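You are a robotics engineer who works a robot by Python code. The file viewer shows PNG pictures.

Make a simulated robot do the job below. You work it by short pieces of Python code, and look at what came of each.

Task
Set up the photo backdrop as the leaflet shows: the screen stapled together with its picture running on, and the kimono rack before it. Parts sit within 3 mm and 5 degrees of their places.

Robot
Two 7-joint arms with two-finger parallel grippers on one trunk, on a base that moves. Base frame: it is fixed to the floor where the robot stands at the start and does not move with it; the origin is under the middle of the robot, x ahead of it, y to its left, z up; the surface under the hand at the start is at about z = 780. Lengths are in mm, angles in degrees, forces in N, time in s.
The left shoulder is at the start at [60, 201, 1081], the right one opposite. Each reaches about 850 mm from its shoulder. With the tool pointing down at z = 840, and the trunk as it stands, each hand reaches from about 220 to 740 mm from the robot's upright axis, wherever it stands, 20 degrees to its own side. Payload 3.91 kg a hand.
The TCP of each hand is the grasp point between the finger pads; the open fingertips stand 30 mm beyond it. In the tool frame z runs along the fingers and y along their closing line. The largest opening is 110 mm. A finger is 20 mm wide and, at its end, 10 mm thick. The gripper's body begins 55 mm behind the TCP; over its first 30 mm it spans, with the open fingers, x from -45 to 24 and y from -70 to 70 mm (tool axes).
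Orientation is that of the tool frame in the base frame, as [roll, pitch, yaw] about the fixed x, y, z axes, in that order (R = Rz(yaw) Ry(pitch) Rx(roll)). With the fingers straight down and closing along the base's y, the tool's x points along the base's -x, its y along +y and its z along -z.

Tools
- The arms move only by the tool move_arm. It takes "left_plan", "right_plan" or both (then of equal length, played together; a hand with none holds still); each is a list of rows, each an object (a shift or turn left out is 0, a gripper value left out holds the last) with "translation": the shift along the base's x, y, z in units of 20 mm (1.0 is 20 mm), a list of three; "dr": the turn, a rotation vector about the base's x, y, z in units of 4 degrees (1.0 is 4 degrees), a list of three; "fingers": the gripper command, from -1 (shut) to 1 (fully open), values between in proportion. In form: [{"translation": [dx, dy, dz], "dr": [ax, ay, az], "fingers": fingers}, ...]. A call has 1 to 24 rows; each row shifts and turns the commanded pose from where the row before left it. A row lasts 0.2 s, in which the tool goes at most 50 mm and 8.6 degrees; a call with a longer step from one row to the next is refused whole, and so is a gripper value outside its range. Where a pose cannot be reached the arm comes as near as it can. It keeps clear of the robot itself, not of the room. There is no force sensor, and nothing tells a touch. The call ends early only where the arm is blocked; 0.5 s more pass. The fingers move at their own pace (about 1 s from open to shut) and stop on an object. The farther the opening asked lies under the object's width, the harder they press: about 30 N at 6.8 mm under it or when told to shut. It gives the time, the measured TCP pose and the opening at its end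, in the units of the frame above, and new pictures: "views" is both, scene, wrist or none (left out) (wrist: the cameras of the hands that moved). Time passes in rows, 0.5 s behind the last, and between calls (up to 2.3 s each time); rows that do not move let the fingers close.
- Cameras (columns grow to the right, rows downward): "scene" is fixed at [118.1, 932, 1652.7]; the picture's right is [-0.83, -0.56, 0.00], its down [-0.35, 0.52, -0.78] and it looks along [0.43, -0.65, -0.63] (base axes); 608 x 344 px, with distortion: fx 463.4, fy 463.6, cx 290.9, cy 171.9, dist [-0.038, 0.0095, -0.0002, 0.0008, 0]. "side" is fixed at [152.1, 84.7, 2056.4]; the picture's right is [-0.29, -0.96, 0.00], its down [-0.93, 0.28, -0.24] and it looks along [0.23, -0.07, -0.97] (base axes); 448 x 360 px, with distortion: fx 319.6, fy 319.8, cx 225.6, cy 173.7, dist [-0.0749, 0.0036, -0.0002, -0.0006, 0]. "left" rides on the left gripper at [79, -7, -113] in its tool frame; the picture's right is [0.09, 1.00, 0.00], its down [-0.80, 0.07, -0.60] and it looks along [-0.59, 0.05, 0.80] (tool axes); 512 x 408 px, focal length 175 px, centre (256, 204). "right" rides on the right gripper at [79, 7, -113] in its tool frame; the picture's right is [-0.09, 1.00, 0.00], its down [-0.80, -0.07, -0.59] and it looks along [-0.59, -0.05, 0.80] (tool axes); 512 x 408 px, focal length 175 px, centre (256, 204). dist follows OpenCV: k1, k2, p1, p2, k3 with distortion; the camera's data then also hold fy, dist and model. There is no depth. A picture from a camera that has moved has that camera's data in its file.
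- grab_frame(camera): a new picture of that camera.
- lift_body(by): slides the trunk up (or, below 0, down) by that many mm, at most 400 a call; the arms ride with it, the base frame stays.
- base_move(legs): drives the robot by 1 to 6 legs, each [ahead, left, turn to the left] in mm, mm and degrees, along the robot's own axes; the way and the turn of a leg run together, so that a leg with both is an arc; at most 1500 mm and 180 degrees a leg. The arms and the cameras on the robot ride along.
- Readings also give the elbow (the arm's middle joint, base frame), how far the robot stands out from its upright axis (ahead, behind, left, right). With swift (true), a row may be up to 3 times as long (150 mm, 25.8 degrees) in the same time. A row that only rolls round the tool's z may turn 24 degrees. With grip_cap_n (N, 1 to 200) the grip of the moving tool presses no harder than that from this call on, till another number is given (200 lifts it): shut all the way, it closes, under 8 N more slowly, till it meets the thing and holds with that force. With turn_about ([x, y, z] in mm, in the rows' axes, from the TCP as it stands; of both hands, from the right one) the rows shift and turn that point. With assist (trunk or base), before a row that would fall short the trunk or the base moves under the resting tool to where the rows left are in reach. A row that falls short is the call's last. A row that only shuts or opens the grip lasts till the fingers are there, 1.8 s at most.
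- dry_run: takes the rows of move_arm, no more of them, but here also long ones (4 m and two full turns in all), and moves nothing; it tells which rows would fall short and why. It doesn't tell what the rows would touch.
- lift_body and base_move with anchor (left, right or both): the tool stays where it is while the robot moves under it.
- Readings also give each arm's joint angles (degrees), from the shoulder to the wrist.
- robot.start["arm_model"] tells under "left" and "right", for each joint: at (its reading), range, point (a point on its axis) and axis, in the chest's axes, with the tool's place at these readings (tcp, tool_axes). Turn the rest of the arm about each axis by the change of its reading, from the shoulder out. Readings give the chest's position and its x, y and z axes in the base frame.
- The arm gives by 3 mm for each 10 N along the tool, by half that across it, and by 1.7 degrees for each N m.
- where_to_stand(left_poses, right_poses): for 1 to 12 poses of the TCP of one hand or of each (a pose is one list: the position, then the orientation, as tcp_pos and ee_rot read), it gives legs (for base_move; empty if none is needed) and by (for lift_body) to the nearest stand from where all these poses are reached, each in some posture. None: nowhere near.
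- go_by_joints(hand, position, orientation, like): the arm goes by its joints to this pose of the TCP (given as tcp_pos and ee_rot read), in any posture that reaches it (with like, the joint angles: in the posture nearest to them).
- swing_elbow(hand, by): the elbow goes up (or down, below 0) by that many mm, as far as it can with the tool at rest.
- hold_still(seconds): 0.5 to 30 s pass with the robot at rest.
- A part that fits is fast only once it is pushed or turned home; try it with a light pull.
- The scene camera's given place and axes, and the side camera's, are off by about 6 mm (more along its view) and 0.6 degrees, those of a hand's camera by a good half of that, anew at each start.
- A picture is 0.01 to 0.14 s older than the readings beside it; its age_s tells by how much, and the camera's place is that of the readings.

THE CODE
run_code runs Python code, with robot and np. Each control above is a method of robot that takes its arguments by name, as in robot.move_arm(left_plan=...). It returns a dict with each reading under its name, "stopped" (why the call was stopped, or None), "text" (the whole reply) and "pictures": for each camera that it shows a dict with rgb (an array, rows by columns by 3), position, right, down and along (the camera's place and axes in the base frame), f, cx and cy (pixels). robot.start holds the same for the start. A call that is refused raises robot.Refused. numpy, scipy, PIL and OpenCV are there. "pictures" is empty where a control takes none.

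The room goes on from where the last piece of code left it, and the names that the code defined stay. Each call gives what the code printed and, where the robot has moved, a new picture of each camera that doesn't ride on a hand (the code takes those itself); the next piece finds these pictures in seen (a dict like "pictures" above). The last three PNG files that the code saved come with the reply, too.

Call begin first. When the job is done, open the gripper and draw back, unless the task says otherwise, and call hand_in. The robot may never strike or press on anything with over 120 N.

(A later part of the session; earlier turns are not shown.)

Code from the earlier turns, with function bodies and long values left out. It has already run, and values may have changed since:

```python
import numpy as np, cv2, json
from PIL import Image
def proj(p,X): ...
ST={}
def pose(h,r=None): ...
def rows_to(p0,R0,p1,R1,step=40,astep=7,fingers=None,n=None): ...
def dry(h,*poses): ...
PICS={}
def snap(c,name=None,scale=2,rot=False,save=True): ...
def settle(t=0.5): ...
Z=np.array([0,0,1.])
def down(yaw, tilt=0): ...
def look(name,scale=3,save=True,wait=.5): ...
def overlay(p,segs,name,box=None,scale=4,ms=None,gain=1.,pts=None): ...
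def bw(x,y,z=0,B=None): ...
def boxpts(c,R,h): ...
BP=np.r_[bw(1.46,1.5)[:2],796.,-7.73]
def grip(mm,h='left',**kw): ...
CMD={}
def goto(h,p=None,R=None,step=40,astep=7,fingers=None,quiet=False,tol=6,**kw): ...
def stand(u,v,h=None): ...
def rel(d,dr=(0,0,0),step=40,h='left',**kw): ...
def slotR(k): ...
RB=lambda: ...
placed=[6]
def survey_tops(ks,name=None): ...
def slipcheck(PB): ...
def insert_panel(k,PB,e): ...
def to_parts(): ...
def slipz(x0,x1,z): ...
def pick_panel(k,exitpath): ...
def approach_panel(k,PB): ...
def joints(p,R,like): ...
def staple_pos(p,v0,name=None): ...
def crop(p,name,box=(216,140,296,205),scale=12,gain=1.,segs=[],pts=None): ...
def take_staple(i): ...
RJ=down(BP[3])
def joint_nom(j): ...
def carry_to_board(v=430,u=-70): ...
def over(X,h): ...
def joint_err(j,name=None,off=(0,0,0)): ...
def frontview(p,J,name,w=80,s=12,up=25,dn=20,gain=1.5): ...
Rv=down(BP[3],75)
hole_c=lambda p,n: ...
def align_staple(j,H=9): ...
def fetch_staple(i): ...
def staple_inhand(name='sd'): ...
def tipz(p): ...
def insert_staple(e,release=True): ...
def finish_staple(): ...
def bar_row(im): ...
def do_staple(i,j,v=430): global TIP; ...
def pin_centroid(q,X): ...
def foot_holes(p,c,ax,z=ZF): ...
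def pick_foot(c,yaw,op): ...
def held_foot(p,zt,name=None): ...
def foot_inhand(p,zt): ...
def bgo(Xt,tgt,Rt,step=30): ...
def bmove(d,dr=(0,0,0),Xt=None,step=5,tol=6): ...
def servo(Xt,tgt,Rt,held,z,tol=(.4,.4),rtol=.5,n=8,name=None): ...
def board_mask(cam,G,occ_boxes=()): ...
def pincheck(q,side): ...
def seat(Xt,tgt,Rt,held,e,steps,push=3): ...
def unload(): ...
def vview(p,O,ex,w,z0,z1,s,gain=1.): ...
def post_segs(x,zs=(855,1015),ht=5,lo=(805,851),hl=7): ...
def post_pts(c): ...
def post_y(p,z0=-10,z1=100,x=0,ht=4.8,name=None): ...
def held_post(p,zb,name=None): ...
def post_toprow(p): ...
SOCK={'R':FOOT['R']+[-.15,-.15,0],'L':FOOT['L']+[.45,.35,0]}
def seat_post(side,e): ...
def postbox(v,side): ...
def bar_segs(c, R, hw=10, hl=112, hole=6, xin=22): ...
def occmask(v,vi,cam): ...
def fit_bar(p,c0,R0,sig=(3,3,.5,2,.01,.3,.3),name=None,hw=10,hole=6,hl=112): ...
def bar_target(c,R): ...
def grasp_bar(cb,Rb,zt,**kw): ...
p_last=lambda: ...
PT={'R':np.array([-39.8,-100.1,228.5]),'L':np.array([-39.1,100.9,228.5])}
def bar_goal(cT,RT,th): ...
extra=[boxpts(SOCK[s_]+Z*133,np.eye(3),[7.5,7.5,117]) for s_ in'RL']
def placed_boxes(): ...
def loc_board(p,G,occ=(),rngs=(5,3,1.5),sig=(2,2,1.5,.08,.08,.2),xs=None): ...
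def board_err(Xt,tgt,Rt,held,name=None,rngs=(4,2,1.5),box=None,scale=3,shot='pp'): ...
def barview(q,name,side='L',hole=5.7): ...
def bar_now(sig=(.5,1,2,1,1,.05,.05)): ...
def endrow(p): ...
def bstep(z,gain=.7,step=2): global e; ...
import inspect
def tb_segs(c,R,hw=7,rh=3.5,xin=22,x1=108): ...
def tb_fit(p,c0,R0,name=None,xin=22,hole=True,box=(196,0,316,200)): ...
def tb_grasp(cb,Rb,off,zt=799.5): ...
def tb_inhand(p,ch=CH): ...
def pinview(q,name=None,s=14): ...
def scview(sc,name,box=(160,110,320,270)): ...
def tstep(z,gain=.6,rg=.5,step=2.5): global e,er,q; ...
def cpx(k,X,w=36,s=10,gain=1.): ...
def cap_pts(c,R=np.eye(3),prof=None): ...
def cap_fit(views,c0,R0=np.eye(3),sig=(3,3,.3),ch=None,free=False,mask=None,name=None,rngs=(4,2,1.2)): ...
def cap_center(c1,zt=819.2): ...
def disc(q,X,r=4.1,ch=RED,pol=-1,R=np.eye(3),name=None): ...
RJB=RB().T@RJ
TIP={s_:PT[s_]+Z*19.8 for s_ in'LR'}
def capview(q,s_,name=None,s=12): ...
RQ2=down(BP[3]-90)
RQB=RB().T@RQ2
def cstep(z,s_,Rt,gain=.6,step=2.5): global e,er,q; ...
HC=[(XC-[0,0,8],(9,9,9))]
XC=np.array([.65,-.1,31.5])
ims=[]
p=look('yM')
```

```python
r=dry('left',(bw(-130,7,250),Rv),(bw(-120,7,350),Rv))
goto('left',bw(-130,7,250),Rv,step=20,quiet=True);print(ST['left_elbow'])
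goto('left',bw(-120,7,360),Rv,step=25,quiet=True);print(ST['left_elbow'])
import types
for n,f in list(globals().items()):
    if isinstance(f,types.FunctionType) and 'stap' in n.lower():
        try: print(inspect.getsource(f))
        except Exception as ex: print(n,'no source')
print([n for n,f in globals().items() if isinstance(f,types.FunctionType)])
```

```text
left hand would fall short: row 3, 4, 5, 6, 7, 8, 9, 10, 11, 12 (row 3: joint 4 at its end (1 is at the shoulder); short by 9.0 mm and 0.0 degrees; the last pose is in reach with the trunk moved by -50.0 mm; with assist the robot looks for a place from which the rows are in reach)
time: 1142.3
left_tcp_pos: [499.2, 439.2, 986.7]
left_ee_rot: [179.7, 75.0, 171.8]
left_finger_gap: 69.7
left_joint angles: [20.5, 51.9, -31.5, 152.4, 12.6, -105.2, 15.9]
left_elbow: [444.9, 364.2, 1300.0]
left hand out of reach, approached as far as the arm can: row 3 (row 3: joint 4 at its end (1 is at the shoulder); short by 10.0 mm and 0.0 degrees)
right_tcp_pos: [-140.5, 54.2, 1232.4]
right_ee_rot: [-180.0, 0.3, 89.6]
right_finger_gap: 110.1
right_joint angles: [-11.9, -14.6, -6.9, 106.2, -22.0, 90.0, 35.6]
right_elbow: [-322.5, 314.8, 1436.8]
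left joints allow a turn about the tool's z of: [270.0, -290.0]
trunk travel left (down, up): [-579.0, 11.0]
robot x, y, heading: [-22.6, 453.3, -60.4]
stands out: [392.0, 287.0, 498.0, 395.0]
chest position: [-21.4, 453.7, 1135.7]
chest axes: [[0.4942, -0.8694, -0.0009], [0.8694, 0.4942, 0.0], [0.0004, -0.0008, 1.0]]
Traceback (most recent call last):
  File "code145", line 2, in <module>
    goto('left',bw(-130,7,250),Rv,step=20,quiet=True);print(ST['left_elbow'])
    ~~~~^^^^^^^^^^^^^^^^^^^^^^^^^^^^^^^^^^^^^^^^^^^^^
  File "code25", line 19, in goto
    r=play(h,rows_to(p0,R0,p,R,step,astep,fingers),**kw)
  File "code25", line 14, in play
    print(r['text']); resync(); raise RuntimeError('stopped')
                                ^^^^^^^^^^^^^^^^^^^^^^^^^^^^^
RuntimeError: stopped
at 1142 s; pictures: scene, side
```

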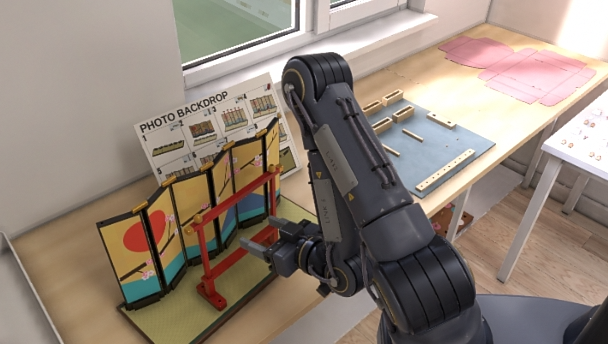

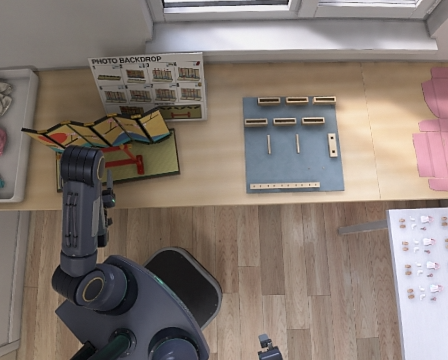

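```python
stand(-240,430,-45)
t,R=pose('left');print(RB().T@(t-bw(0,0,0)))
poses=[(bw(-190,7,240),down(BP[3],50)),(bw(-170,7,340),RJ)]
r=dry('left',*poses)
if 'every row' in r['text']:
    for a,b in poses: goto('left',a,b,step=20,astep=5);print(ST['left_elbow'])
import types
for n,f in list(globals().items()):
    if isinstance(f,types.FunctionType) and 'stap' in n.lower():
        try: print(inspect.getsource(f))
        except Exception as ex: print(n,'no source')
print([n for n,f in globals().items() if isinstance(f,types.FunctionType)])
```

```text
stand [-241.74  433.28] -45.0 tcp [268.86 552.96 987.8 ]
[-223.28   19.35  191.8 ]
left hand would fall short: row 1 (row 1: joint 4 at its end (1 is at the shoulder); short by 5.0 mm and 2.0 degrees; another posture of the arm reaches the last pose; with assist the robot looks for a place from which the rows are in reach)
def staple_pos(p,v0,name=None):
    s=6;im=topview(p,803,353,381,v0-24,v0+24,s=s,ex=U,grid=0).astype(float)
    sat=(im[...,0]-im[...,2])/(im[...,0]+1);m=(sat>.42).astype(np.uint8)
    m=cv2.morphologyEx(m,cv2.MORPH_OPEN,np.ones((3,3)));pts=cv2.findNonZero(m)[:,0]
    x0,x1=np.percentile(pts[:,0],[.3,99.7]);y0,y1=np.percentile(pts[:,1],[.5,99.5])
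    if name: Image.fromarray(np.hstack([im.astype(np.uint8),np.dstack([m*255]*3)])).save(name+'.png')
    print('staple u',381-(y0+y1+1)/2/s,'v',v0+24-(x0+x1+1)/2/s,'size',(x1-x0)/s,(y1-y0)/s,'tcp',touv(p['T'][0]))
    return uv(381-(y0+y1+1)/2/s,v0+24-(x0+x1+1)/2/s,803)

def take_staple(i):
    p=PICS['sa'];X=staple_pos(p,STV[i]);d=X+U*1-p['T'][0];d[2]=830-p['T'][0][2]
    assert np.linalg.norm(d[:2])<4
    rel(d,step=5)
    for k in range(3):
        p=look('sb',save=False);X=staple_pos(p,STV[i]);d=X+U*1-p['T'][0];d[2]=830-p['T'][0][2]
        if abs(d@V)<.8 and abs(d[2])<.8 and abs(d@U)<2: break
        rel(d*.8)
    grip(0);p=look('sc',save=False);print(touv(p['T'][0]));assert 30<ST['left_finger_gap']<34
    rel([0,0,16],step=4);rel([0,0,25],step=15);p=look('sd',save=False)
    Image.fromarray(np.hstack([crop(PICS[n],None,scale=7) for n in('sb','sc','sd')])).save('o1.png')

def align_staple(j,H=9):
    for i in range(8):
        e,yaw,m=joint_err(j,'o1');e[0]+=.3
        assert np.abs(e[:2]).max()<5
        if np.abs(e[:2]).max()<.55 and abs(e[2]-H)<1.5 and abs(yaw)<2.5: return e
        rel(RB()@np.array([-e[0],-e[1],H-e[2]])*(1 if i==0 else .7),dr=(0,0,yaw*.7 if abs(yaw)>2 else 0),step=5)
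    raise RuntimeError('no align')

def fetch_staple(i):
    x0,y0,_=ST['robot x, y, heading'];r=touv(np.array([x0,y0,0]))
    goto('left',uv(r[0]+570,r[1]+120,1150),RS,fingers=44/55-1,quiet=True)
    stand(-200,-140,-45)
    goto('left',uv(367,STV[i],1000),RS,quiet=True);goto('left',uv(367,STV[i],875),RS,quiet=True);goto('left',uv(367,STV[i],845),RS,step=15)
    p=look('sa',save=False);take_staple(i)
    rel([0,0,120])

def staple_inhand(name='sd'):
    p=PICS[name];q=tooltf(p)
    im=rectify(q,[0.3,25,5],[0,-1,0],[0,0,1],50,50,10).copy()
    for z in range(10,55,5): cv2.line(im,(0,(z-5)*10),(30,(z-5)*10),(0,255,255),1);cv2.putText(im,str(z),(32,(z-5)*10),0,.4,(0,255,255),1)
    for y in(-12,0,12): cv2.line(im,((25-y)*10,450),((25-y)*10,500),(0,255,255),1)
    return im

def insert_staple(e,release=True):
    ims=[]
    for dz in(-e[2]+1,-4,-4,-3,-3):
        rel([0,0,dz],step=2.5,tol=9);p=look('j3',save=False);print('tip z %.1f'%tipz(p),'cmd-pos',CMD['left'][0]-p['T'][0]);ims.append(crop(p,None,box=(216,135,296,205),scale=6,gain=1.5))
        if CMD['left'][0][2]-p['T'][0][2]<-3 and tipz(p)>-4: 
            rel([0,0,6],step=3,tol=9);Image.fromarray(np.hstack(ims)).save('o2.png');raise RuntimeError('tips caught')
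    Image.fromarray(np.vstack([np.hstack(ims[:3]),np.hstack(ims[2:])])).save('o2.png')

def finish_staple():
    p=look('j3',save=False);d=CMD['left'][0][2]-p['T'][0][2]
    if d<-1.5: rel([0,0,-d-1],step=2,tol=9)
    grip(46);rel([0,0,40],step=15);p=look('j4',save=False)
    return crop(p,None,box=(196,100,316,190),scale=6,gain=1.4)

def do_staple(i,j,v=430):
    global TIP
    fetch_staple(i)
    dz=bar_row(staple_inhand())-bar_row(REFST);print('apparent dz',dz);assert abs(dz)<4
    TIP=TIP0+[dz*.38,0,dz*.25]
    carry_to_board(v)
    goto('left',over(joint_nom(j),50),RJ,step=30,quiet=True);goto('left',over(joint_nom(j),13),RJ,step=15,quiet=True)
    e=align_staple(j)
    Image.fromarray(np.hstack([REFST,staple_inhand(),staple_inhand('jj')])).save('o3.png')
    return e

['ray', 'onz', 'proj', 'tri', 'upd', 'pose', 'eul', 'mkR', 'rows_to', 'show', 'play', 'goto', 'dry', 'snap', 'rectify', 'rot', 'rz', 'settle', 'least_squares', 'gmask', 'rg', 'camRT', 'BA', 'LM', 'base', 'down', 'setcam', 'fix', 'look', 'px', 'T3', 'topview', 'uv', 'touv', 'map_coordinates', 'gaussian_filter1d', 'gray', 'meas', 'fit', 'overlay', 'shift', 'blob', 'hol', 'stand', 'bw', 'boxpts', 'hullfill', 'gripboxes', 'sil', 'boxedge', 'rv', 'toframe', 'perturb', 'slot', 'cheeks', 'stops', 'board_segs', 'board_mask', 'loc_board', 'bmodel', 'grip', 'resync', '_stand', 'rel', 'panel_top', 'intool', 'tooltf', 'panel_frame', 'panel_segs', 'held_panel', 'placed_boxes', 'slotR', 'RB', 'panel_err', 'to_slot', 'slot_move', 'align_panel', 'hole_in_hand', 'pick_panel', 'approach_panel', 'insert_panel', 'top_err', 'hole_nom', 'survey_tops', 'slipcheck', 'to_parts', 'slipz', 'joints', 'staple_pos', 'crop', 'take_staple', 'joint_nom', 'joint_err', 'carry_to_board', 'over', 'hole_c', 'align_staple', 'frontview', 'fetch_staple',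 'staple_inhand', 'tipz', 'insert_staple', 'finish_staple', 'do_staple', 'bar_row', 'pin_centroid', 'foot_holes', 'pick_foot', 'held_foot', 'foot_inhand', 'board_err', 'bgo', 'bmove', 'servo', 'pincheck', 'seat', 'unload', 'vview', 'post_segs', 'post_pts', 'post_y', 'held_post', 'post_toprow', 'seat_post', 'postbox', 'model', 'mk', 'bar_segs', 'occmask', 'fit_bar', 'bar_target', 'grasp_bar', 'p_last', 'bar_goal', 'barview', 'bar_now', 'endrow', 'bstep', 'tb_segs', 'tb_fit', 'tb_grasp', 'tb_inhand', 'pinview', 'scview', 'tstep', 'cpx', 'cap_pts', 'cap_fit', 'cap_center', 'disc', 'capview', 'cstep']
at 1144 s; pictures: scene, side
```

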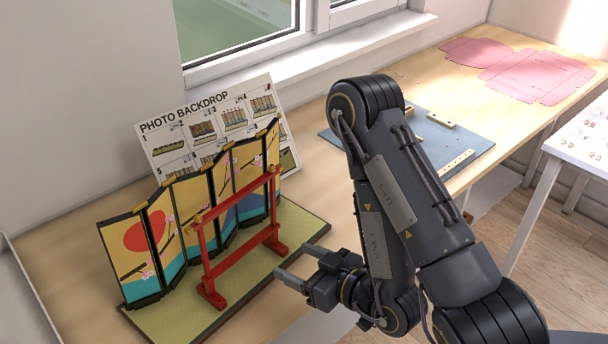

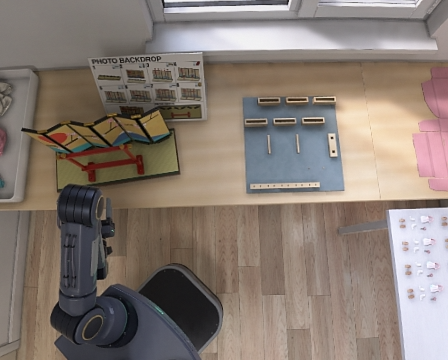

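```python
poses=[(bw(-175,15,200),down(BP[3],68)),(bw(-160,7,260),down(BP[3],40)),(bw(-160,7,350),RJ)]
r=dry('left',*poses)
if 'every row' in r['text']:
    for a,b in poses: goto('left',a,b,step=20,astep=5);print(ST['left_elbow'])
```

```text
every row is in reach
left [451.4 450.6 995.9] [-179.9   67.9  172.3] gap 69.7 J [ 14  35 -37 146   7 -76   8] t 1144.9
[300.3, 432.3, 1381.0]
left [ 464.4  441.3 1054.7] [-179.8   39.9  172.7] gap 69.7 J [-11  -2 -49 132  77 -22 -77] t 1146.6
[185.4, 596.5, 1453.8]
left [ 464.9  440.5 1145.9] [-179.9    0.   172.1] gap 69.7 J [  15    3  -22   94  164  -71 -162] t 1149.0
[199.9, 571.4, 1449.9]
at 1149 s; pictures: scene, side
```

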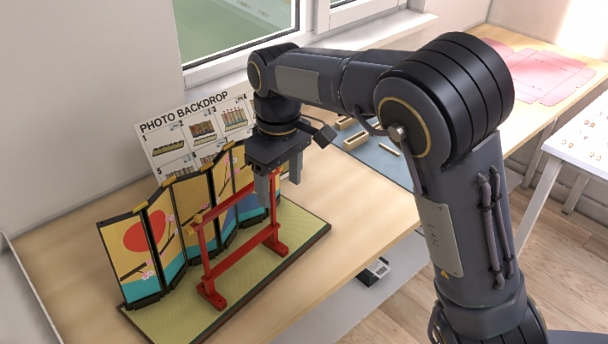

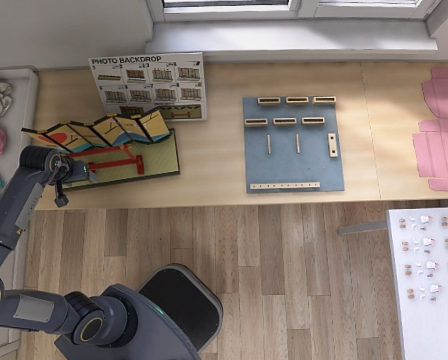

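```python
poses=[(bw(-190,0,410),RJ)]
r=dry('left',*poses)
if 'every row' in r['text']:
    goto('left',*poses[0],step=20)
    joints(bw(-190,0,405),RJ,[40,-5,0,100,-15,75,20])
    stand(-130,430,-45)
    JN={}
    for j in range(7):
        try: JN[j]=RB().T@(joint_nom(j)-bw(0,0,0));print(j,JN[j])
        except Exception as ex: print(j,'-')
    print(placed)
```

```text
every row is in reach
left [ 434.2  437.5 1205.3] [-179.9    0.1  172.1] gap 69.7 J [  11   -4  -18   92  161  -82 -156] t 1150.2
left [ 435.4  439.  1200.6] [-179.8   -0.1  172.6] gap 69.7 J [ 40  -4   8  93 -16  80  22] t 1155.2
None [169.4, 588.9, 1458.2]
stand [-126.61  426.52] -44.8 tcp [ 415.91  535.2  1200.2 ]
0 [ 70.28 242.43 258.  ]
1 [ 49.62 161.62 258.  ]
2 [ 70.28  80.81 258.  ]
3 [ 49.62   0.   258.  ]
4 [ 70.28 -80.81 258.  ]
5 [  49.62 -161.62  258.  ]
6 [  70.28 -242.43  258.  ]
[6, 5, 4, 3, 2, 1]
at 1157 s; pictures: scene, side
```

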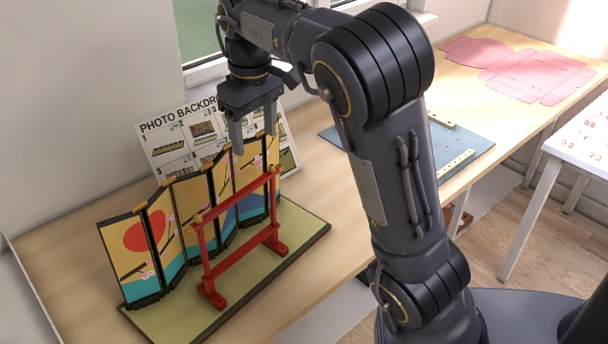

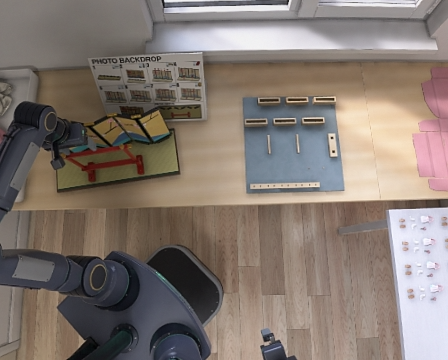

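```python
XT=np.array([0,0,30.])
r=robot.dry_run(left_plan=sum([rows_to(a,RJ,b,RJ,n=2) for a,b in zip([pose('left')[0]]+[bw(*JN[j][:2],295) for j in(1,2,3,4)],[bw(*JN[j][:2],295) for j in(1,2,3,4,5)])],[]));print(r['text'])
grip(6)
def hover(T,h=12):
    goto('left',bw(T[0],T[1],335),RJ,step=25,quiet=True);goto('left',bw(T[0],T[1],T[2]+30+h),RJ,step=10,quiet=True)
    p=look('ph',save=False);return p
T=np.r_[JN[3][:2],267.];p=hover(T)
def hview(p,T): return overlay(p,[],None,box=(216,130,296,205),scale=7,gain=1.3,pts=[bw(*T),bw(*(T+[0,16,0])),bw(*(T-[0,16,0]))])
Image.fromarray(hview(p,T)).save('b.png');print(RB().T@(p['T'][0]-bw(*T)))
```

```text
every row is in reach
gap 5.9
[ 0.85 -0.38 43.48]
at 1162 s; pictures: scene, side, b.png
```

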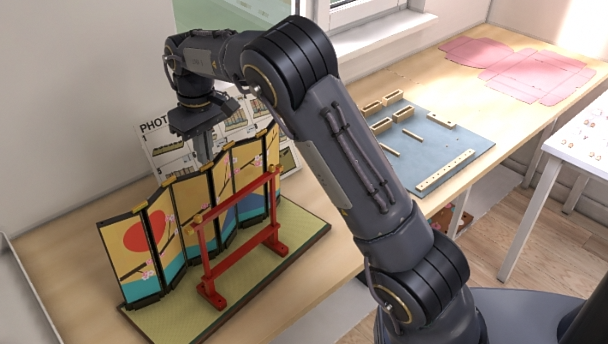

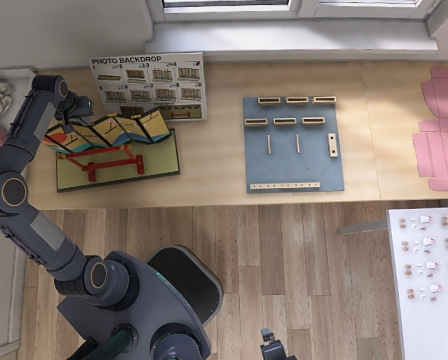

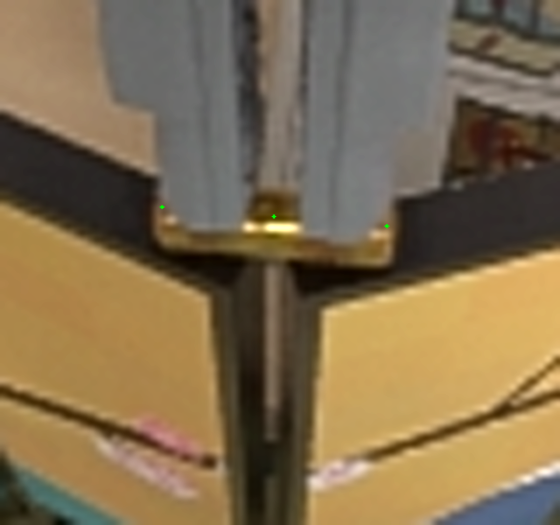

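```python
def press(T,lag=5.2):
    p=PICS['ph'];off=CMD['left'][0][2]-p['T'][0][2];d=bw(*T)+Z*32-p['T'][0];d[:2]*=.6
    rel(d,step=4);log=[];tot=0
    for i in range(6):
        p=look('pq',save=False);z=p['T'][0][2]-30-BP[2];l=off-(CMD['left'][0][2]-p['T'][0][2]);log.append((round(z,1),round(l,1)))
        if l>lag-.7 or z<T[2]-5: break
        dz=min(3.5,lag-l+.3);rel([0,0,-dz],step=2,tol=10)
    print('tip z, lag',[(float(a),float(b)) for a,b in log])
    rel([0,0,l+1],step=2.5,tol=10);rel([0,0,14],step=7)
    p=look('pr',save=False);im=hview(p,T);rel([0,0,335+BP[2]-CMD['left'][0][2]],step=20)
    return im
im=press(T);Image.fromarray(im).save('b.png')
```

```text
tip z, lag [(269.4, 0.4), (268.8, 3.3), (268.7, 5.4)]
at 1169 s; pictures: scene, side, b.png
```

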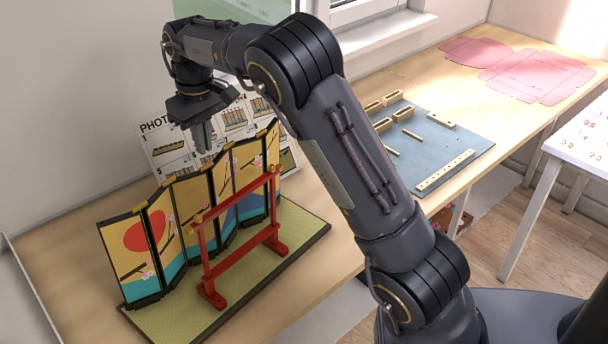

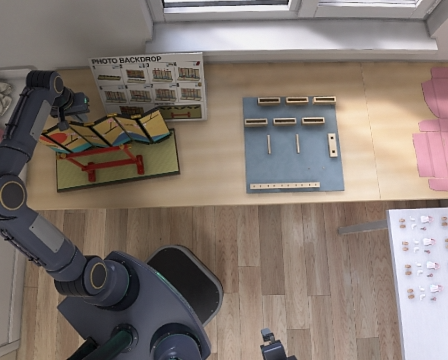

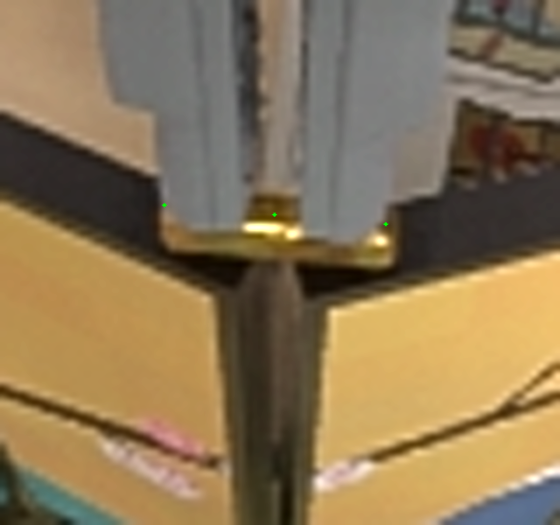

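```python
ims=[]
for j in(1,2,4,5):
    T=np.r_[JN[j][:2],268.];p=hover(T);a=hview(p,T);print(j,RB().T@(p['T'][0]-bw(*T)))
    b=press(T);ims.append(np.vstack([a[100:400],b[100:400]]))
Image.fromarray(np.vstack([np.hstack(ims[:2]),np.hstack(ims[2:])])).save('b.png')
```

```text
1 [-0.56 -2.03 42.6 ]
tip z, lag [(271.7, 1.7), (269.3, 2.8), (270.0, 6.2)]
2 [ 0.    0.03 42.72]
tip z, lag [(270.2, 0.2), (268.6, 2.1), (269.2, 6.1)]
4 [-0.39 -1.21 43.08]
tip z, lag [(270.8, 0.8), (268.3, 1.8), (268.3, 5.3)]
5 [ 1.5  -1.51 42.27]
tip z, lag [(271.2, 1.2), (268.0, 1.5), (268.3, 5.3)]
at 1210 s; pictures: scene, side, b.png
```

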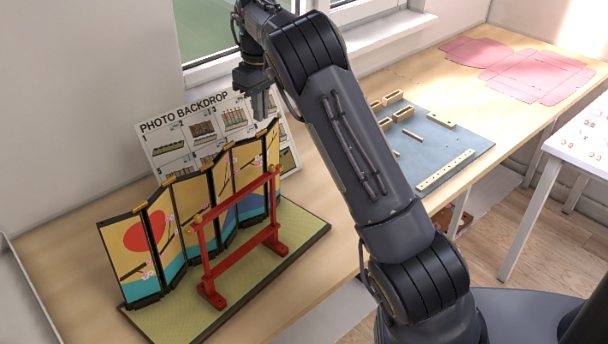

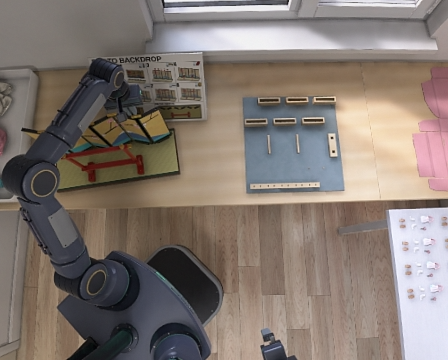

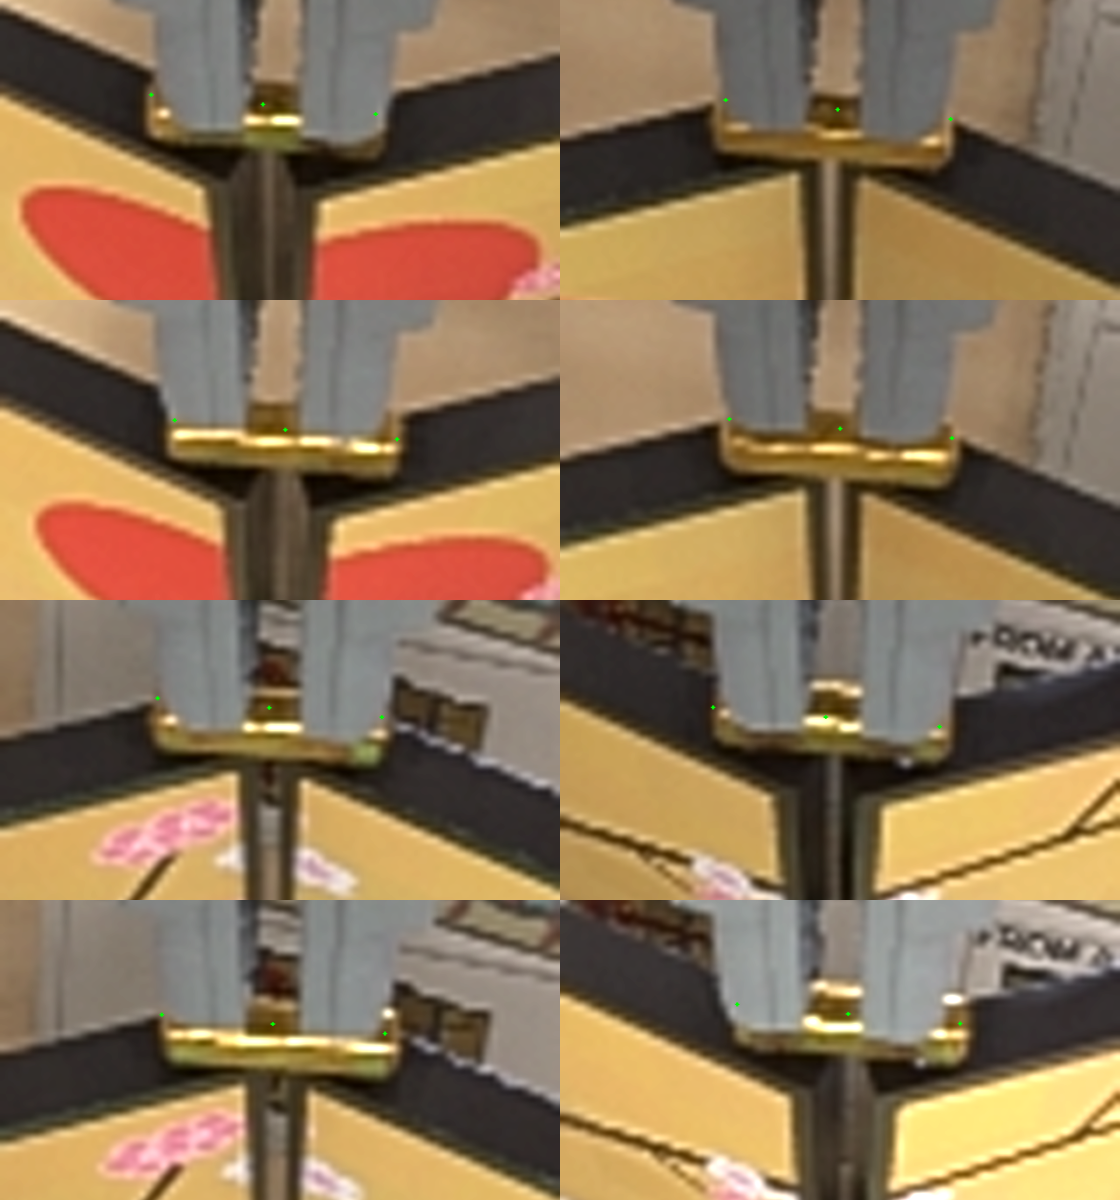

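```python
grip(0)
ims=[]
for s_ in'RL':
    T=np.r_[TIP[s_][:2],256.5];p=hover(T,14)
    e,er,q,inf=board_err(XT,T,RJB,[],shot='ph')
    a=hview(PICS['ph'],T)
    b=press(T,lag=5.4);ims.append(np.vstack([a[100:450],b[100:450]]))
Image.fromarray(np.hstack(ims[::-1])).save('b.png')
```

```text
gap 0.2
err [ 0.22 -0.05 16.91] rot [-0.02 -0.07  0.08] | corr [-0.05 -0.27  1.07  0.03 -0.02 -0.05] n 216 mad 0.10 cmd-pos z -1.8
tip z, lag [(257.2, -1.3), (256.4, 1.4), (255.4, 3.9), (255.4, 5.7)]
err [ 0.42 -0.02 14.88] rot [-0.03 -0.16  0.08] | corr [-1.1  -0.34  0.54  0.02 -0.01 -0.04] n 223 mad 0.10 cmd-pos z -0.3
tip z, lag [(258.7, 0.2), (256.2, 1.2), (255.6, 4.1), (256.1, 6.2)]
at 1234 s; pictures: scene, side, b.png
```

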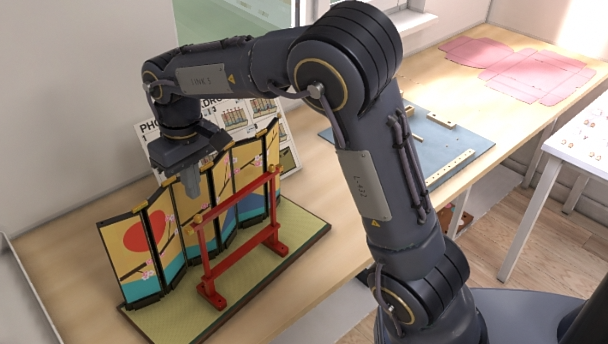

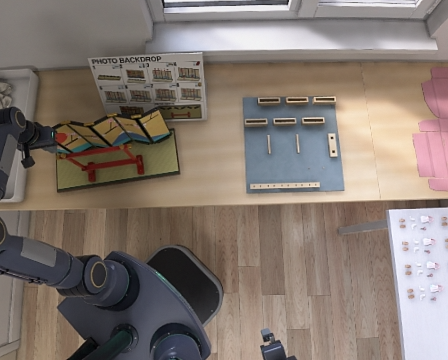

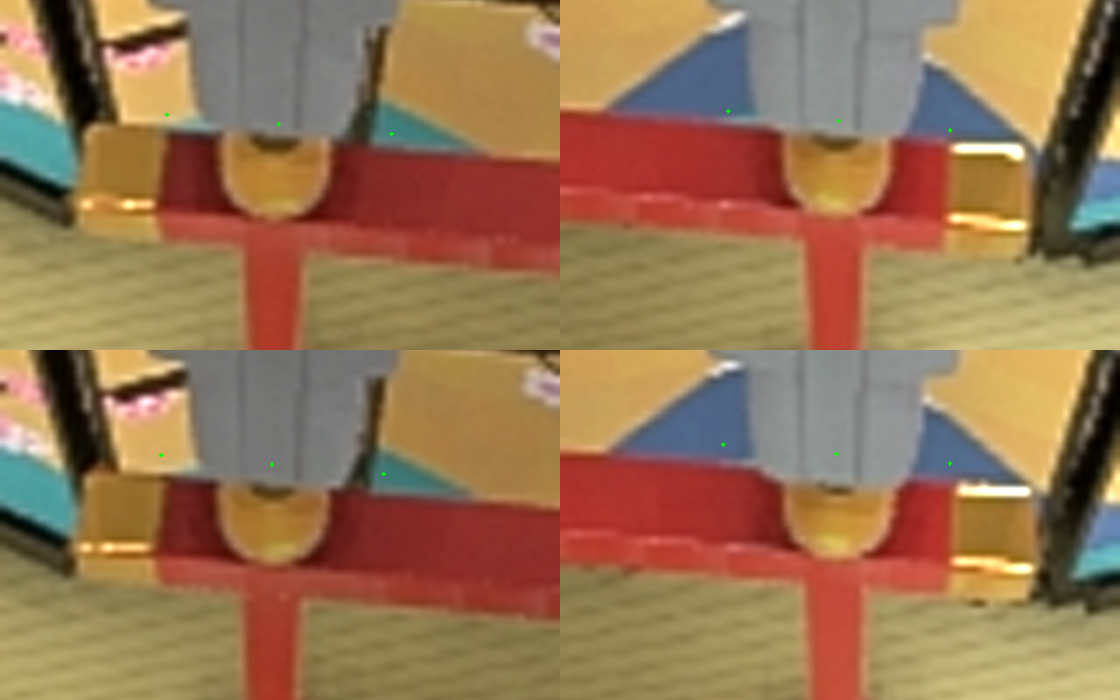

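```python
def capxy(q,s_):
    c,im=disc(q,np.r_[SOCK[s_][:2],256.3],pol=None);return c,im
def rack_segs():
    S=[];c=np.array([-40,0,240.3])
    for a,b in(((-7,-129),(-7,129)),((7,-129),(7,129)),((-7,129),(7,129)),((-7,-129),(7,-129))): S.append((c+[*a,0],c+[*b,0]))
    an=np.radians(np.arange(0,361,30))
    for y in(-100,100):
        P=[np.array([-40+4.1*np.cos(a),y+4.1*np.sin(a),256.3]) for a in an];S+=[(P[i],P[i+1]) for i in range(12)]
    return S
print(SOCK)
rows=[]
goto('left',bw(-45,0,345),RJ,step=25,fingers=1,quiet=True)
e,er,q,inf=board_err(np.zeros(3),np.array([-45,0,345.]),RJB,[],shot='z0')
def ends(q):
    out=[]
    for y in(100,-100):
        c=np.round(proj(q,[-40,y*1.05,245])[0]).astype(int);y0=max(0,c[1]-25)
        out.append(overlay(q,rack_segs(),None,box=(c[0]-35,y0,c[0]+35,y0+50),scale=9,gain=1.2))
    return np.hstack(out)
rows.append(ends(q));overlay(q,[], 'a',scale=3,gain=1.1)
goto('left',bw(-33,0,345),RQ2,step=25,quiet=True)
goto('left',bw(-33,35,345),RQ2,step=25,quiet=True)
e,er,q,inf=board_err(np.zeros(3),np.array([-33,35,345.]),RQB,[],shot='z1');rows.append(ends(q))
Image.fromarray(np.vstack(rows)).save('b.png')
```

```text
{'R': array([ -40. , -100.1,    0. ]), 'L': array([-39.4 , 100.55,   0.  ])}
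err [-0.28  1.97  1.63] rot [ 0.18 -0.02  0.13] | corr [-0.32  0.33  0.83  0.02 -0.01 -0.04] n 184 mad 0.12 cmd-pos z -0.8
err [-0.58 -1.4   1.87] rot [-0.16  0.03  0.21] | corr [-0.54  0.4   1.36 -0.03  0.   -0.1 ] n 192 mad 0.14 cmd-pos z -0.5
at 1240 s; pictures: scene, side, a.png, b.png
```

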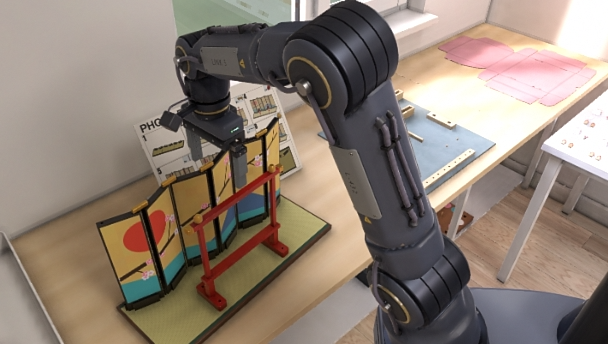

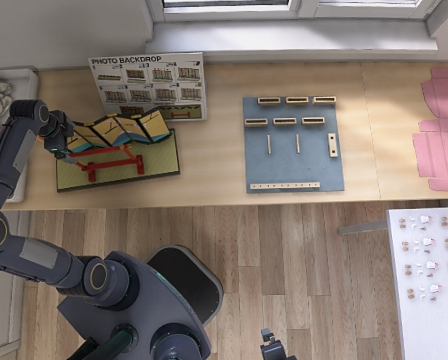

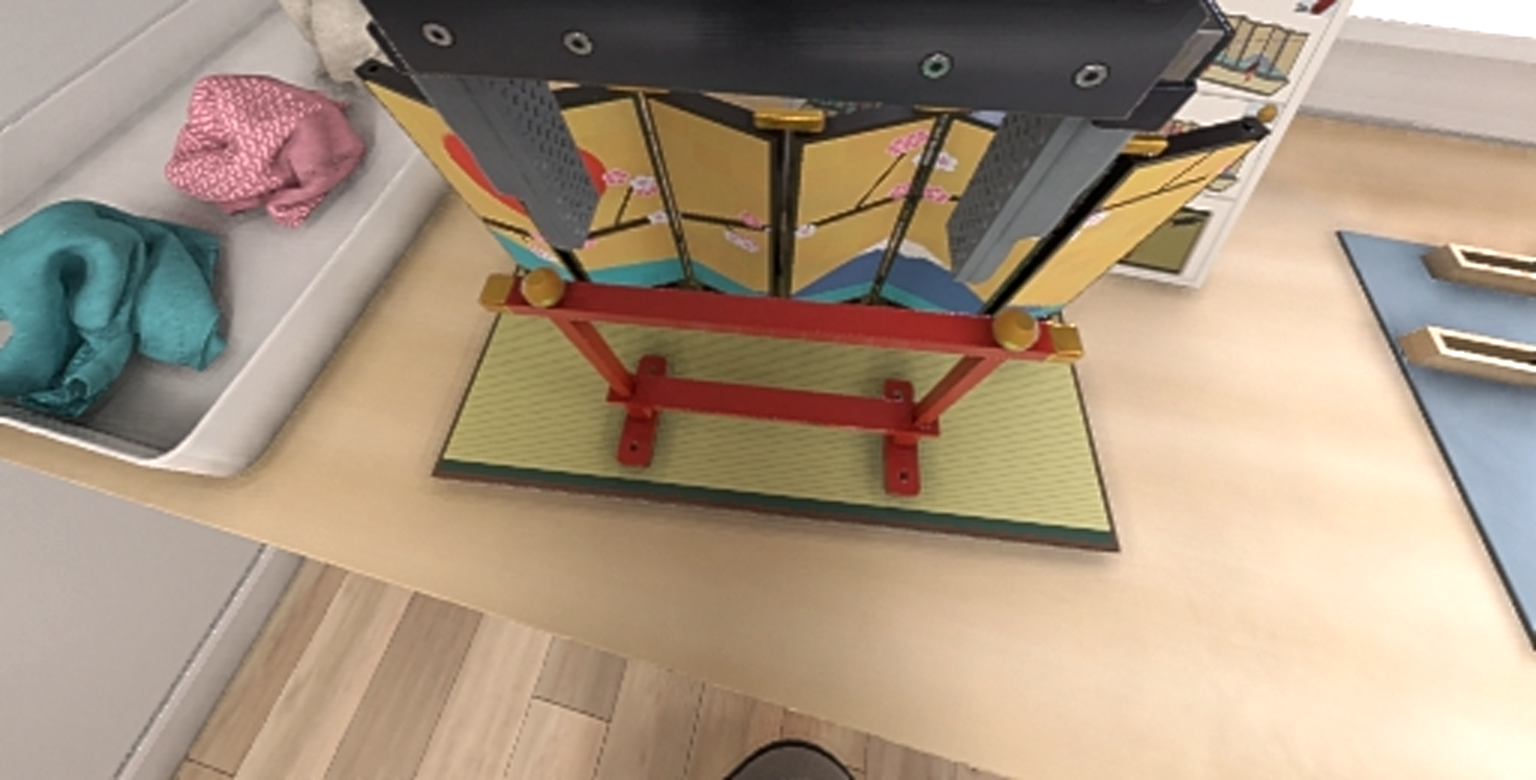

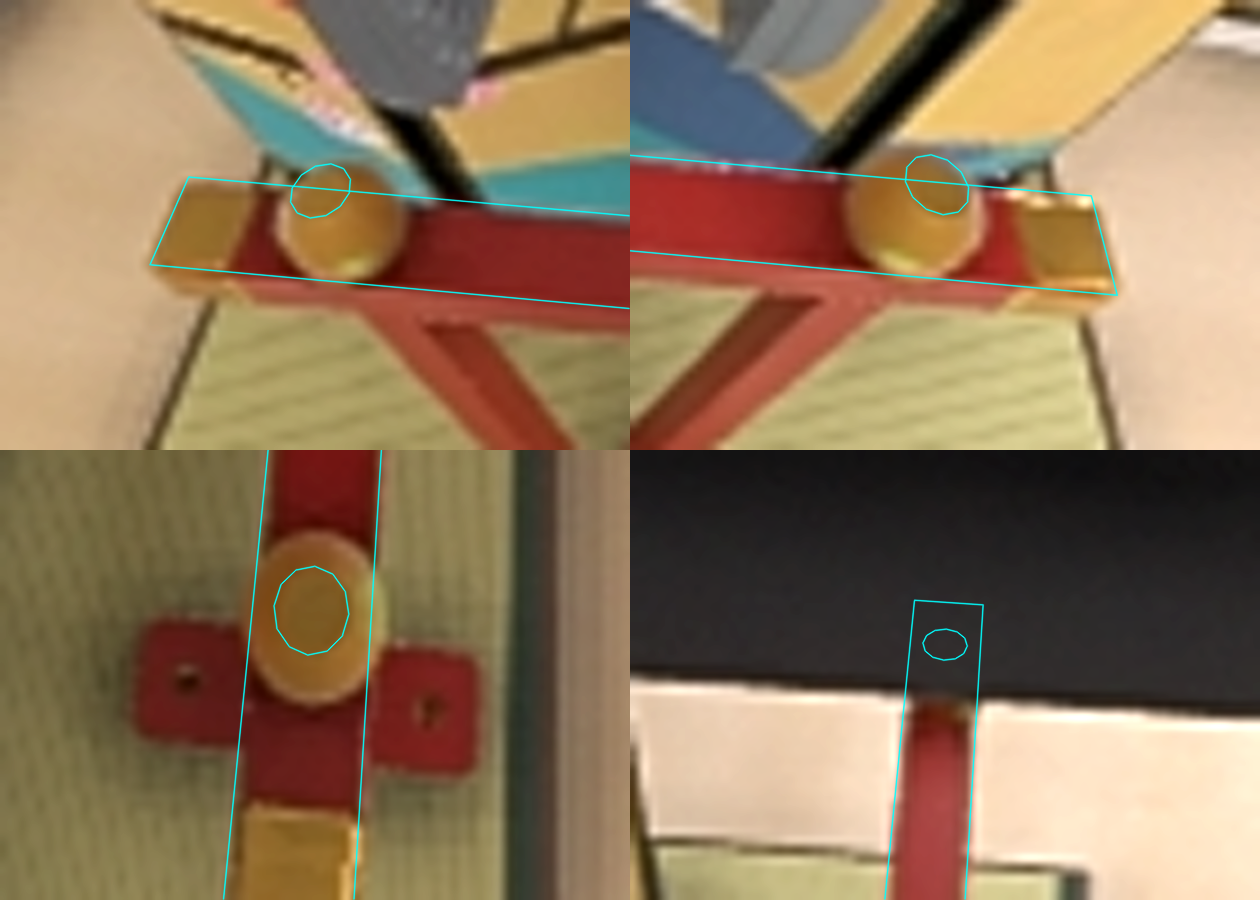

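```python
goto('left',bw(-70,10,370),RJ,step=25,quiet=True)
stand(-300,430,-45)
t,R=pose('left');b=RB().T@(t-bw(0,0,0));print(b)
poses=[(bw(-215,7,300),down(BP[3],35))]
r=dry('left',*poses)
if 'every row' in r['text']: goto('left',*poses[0],step=20,astep=5)
settle(3);p=look('fin');print(ST['left_finger_gap'],ST['right_finger_gap'],ST['left_elbow'])
sc=snap('scene',save=False);Image.fromarray(sc['rgb']).resize((1520,860),Image.LANCZOS).save('a.png')
```

```text
stand [-307.47  432.99] -45.4 tcp [ 247.66  569.15 1165.9 ]
[-242.18   38.18  369.9 ]
every row is in reach
left [ 408.9  450.1 1097.4] [-179.8   34.9  172.5] gap 109.8 J [ 41  -6   7 124 -60  26  62] t 1247.0
109.8 110.1 [97.6, 616.4, 1459.1]
at 1250 s; pictures: scene, side, fin.png, a.png
```

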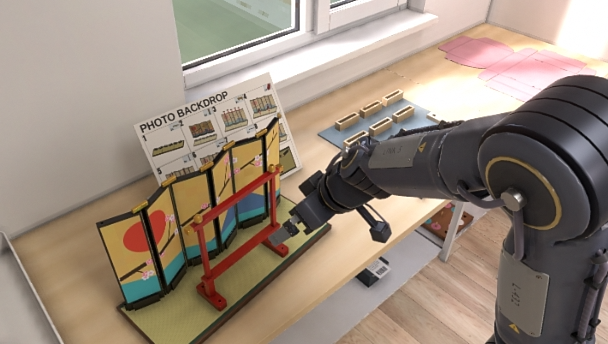

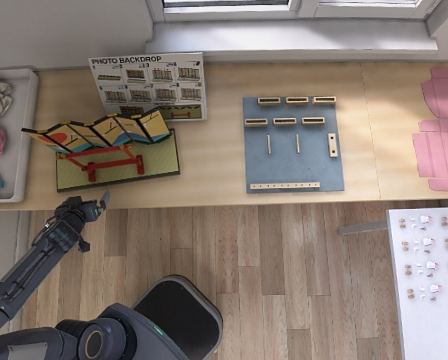

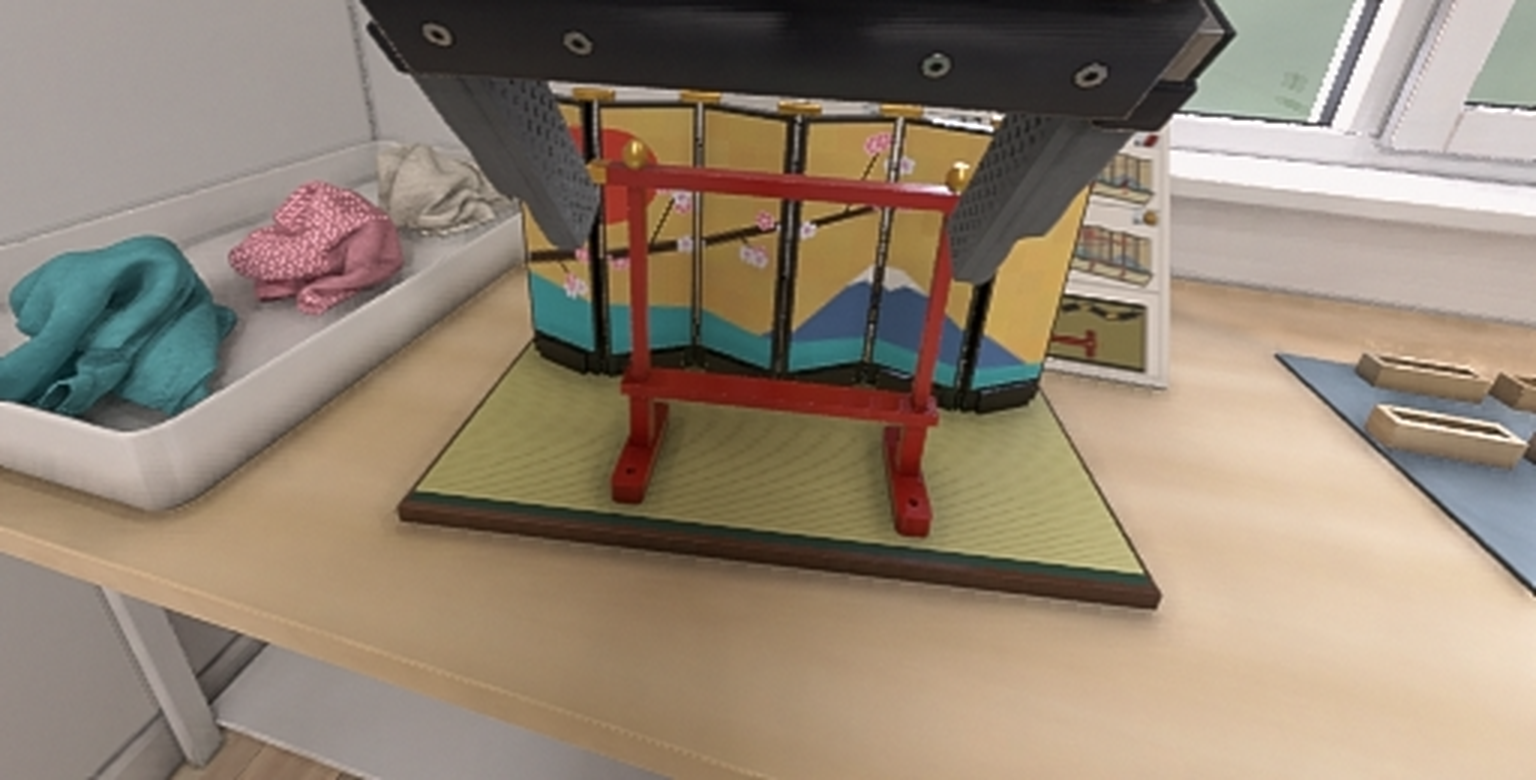

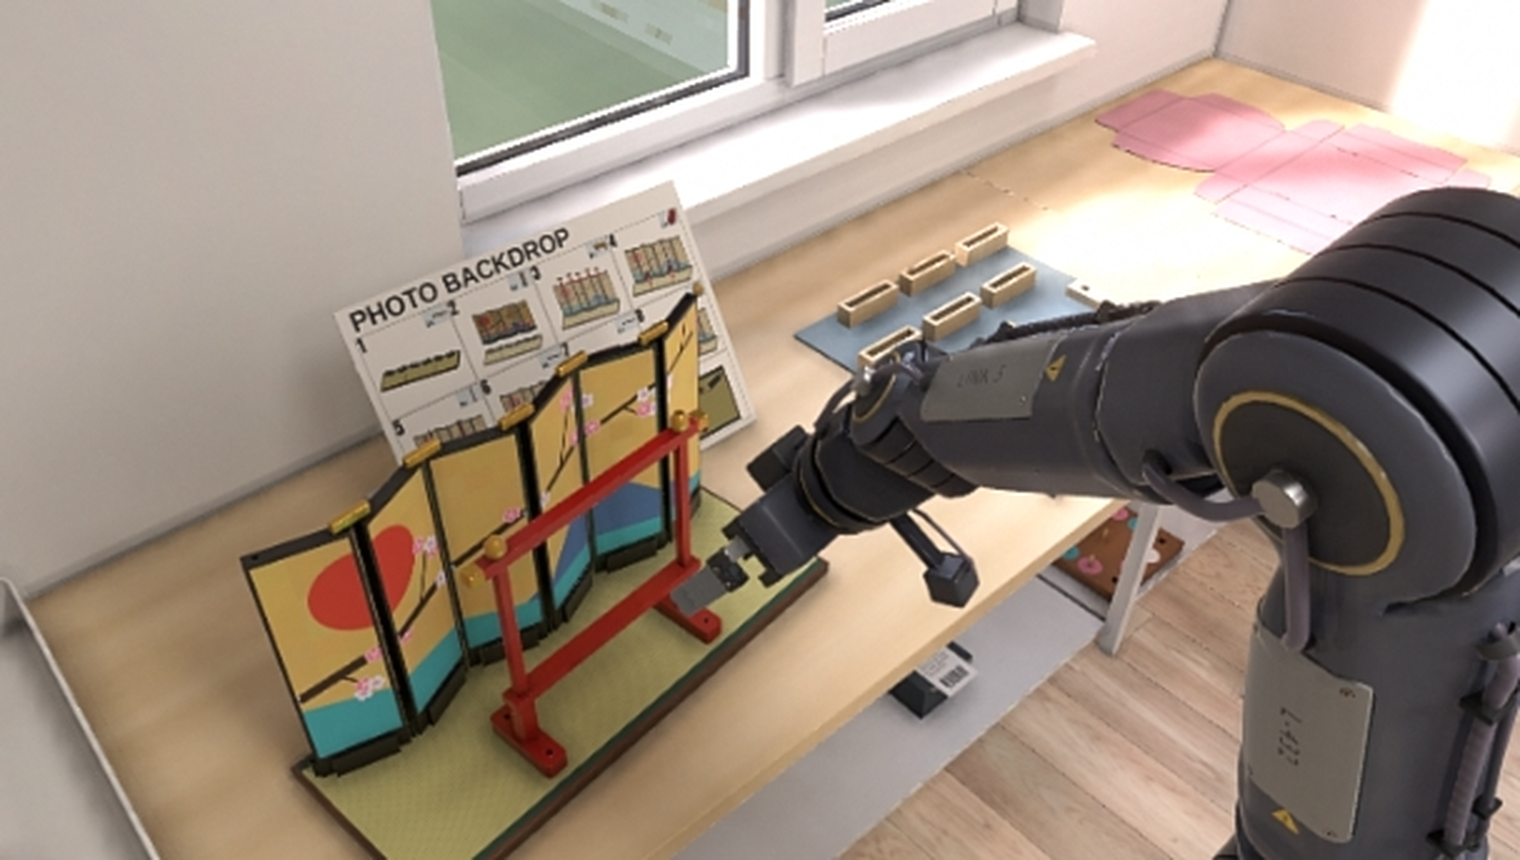

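Request:
hand_in()

```text
Handed in.
```

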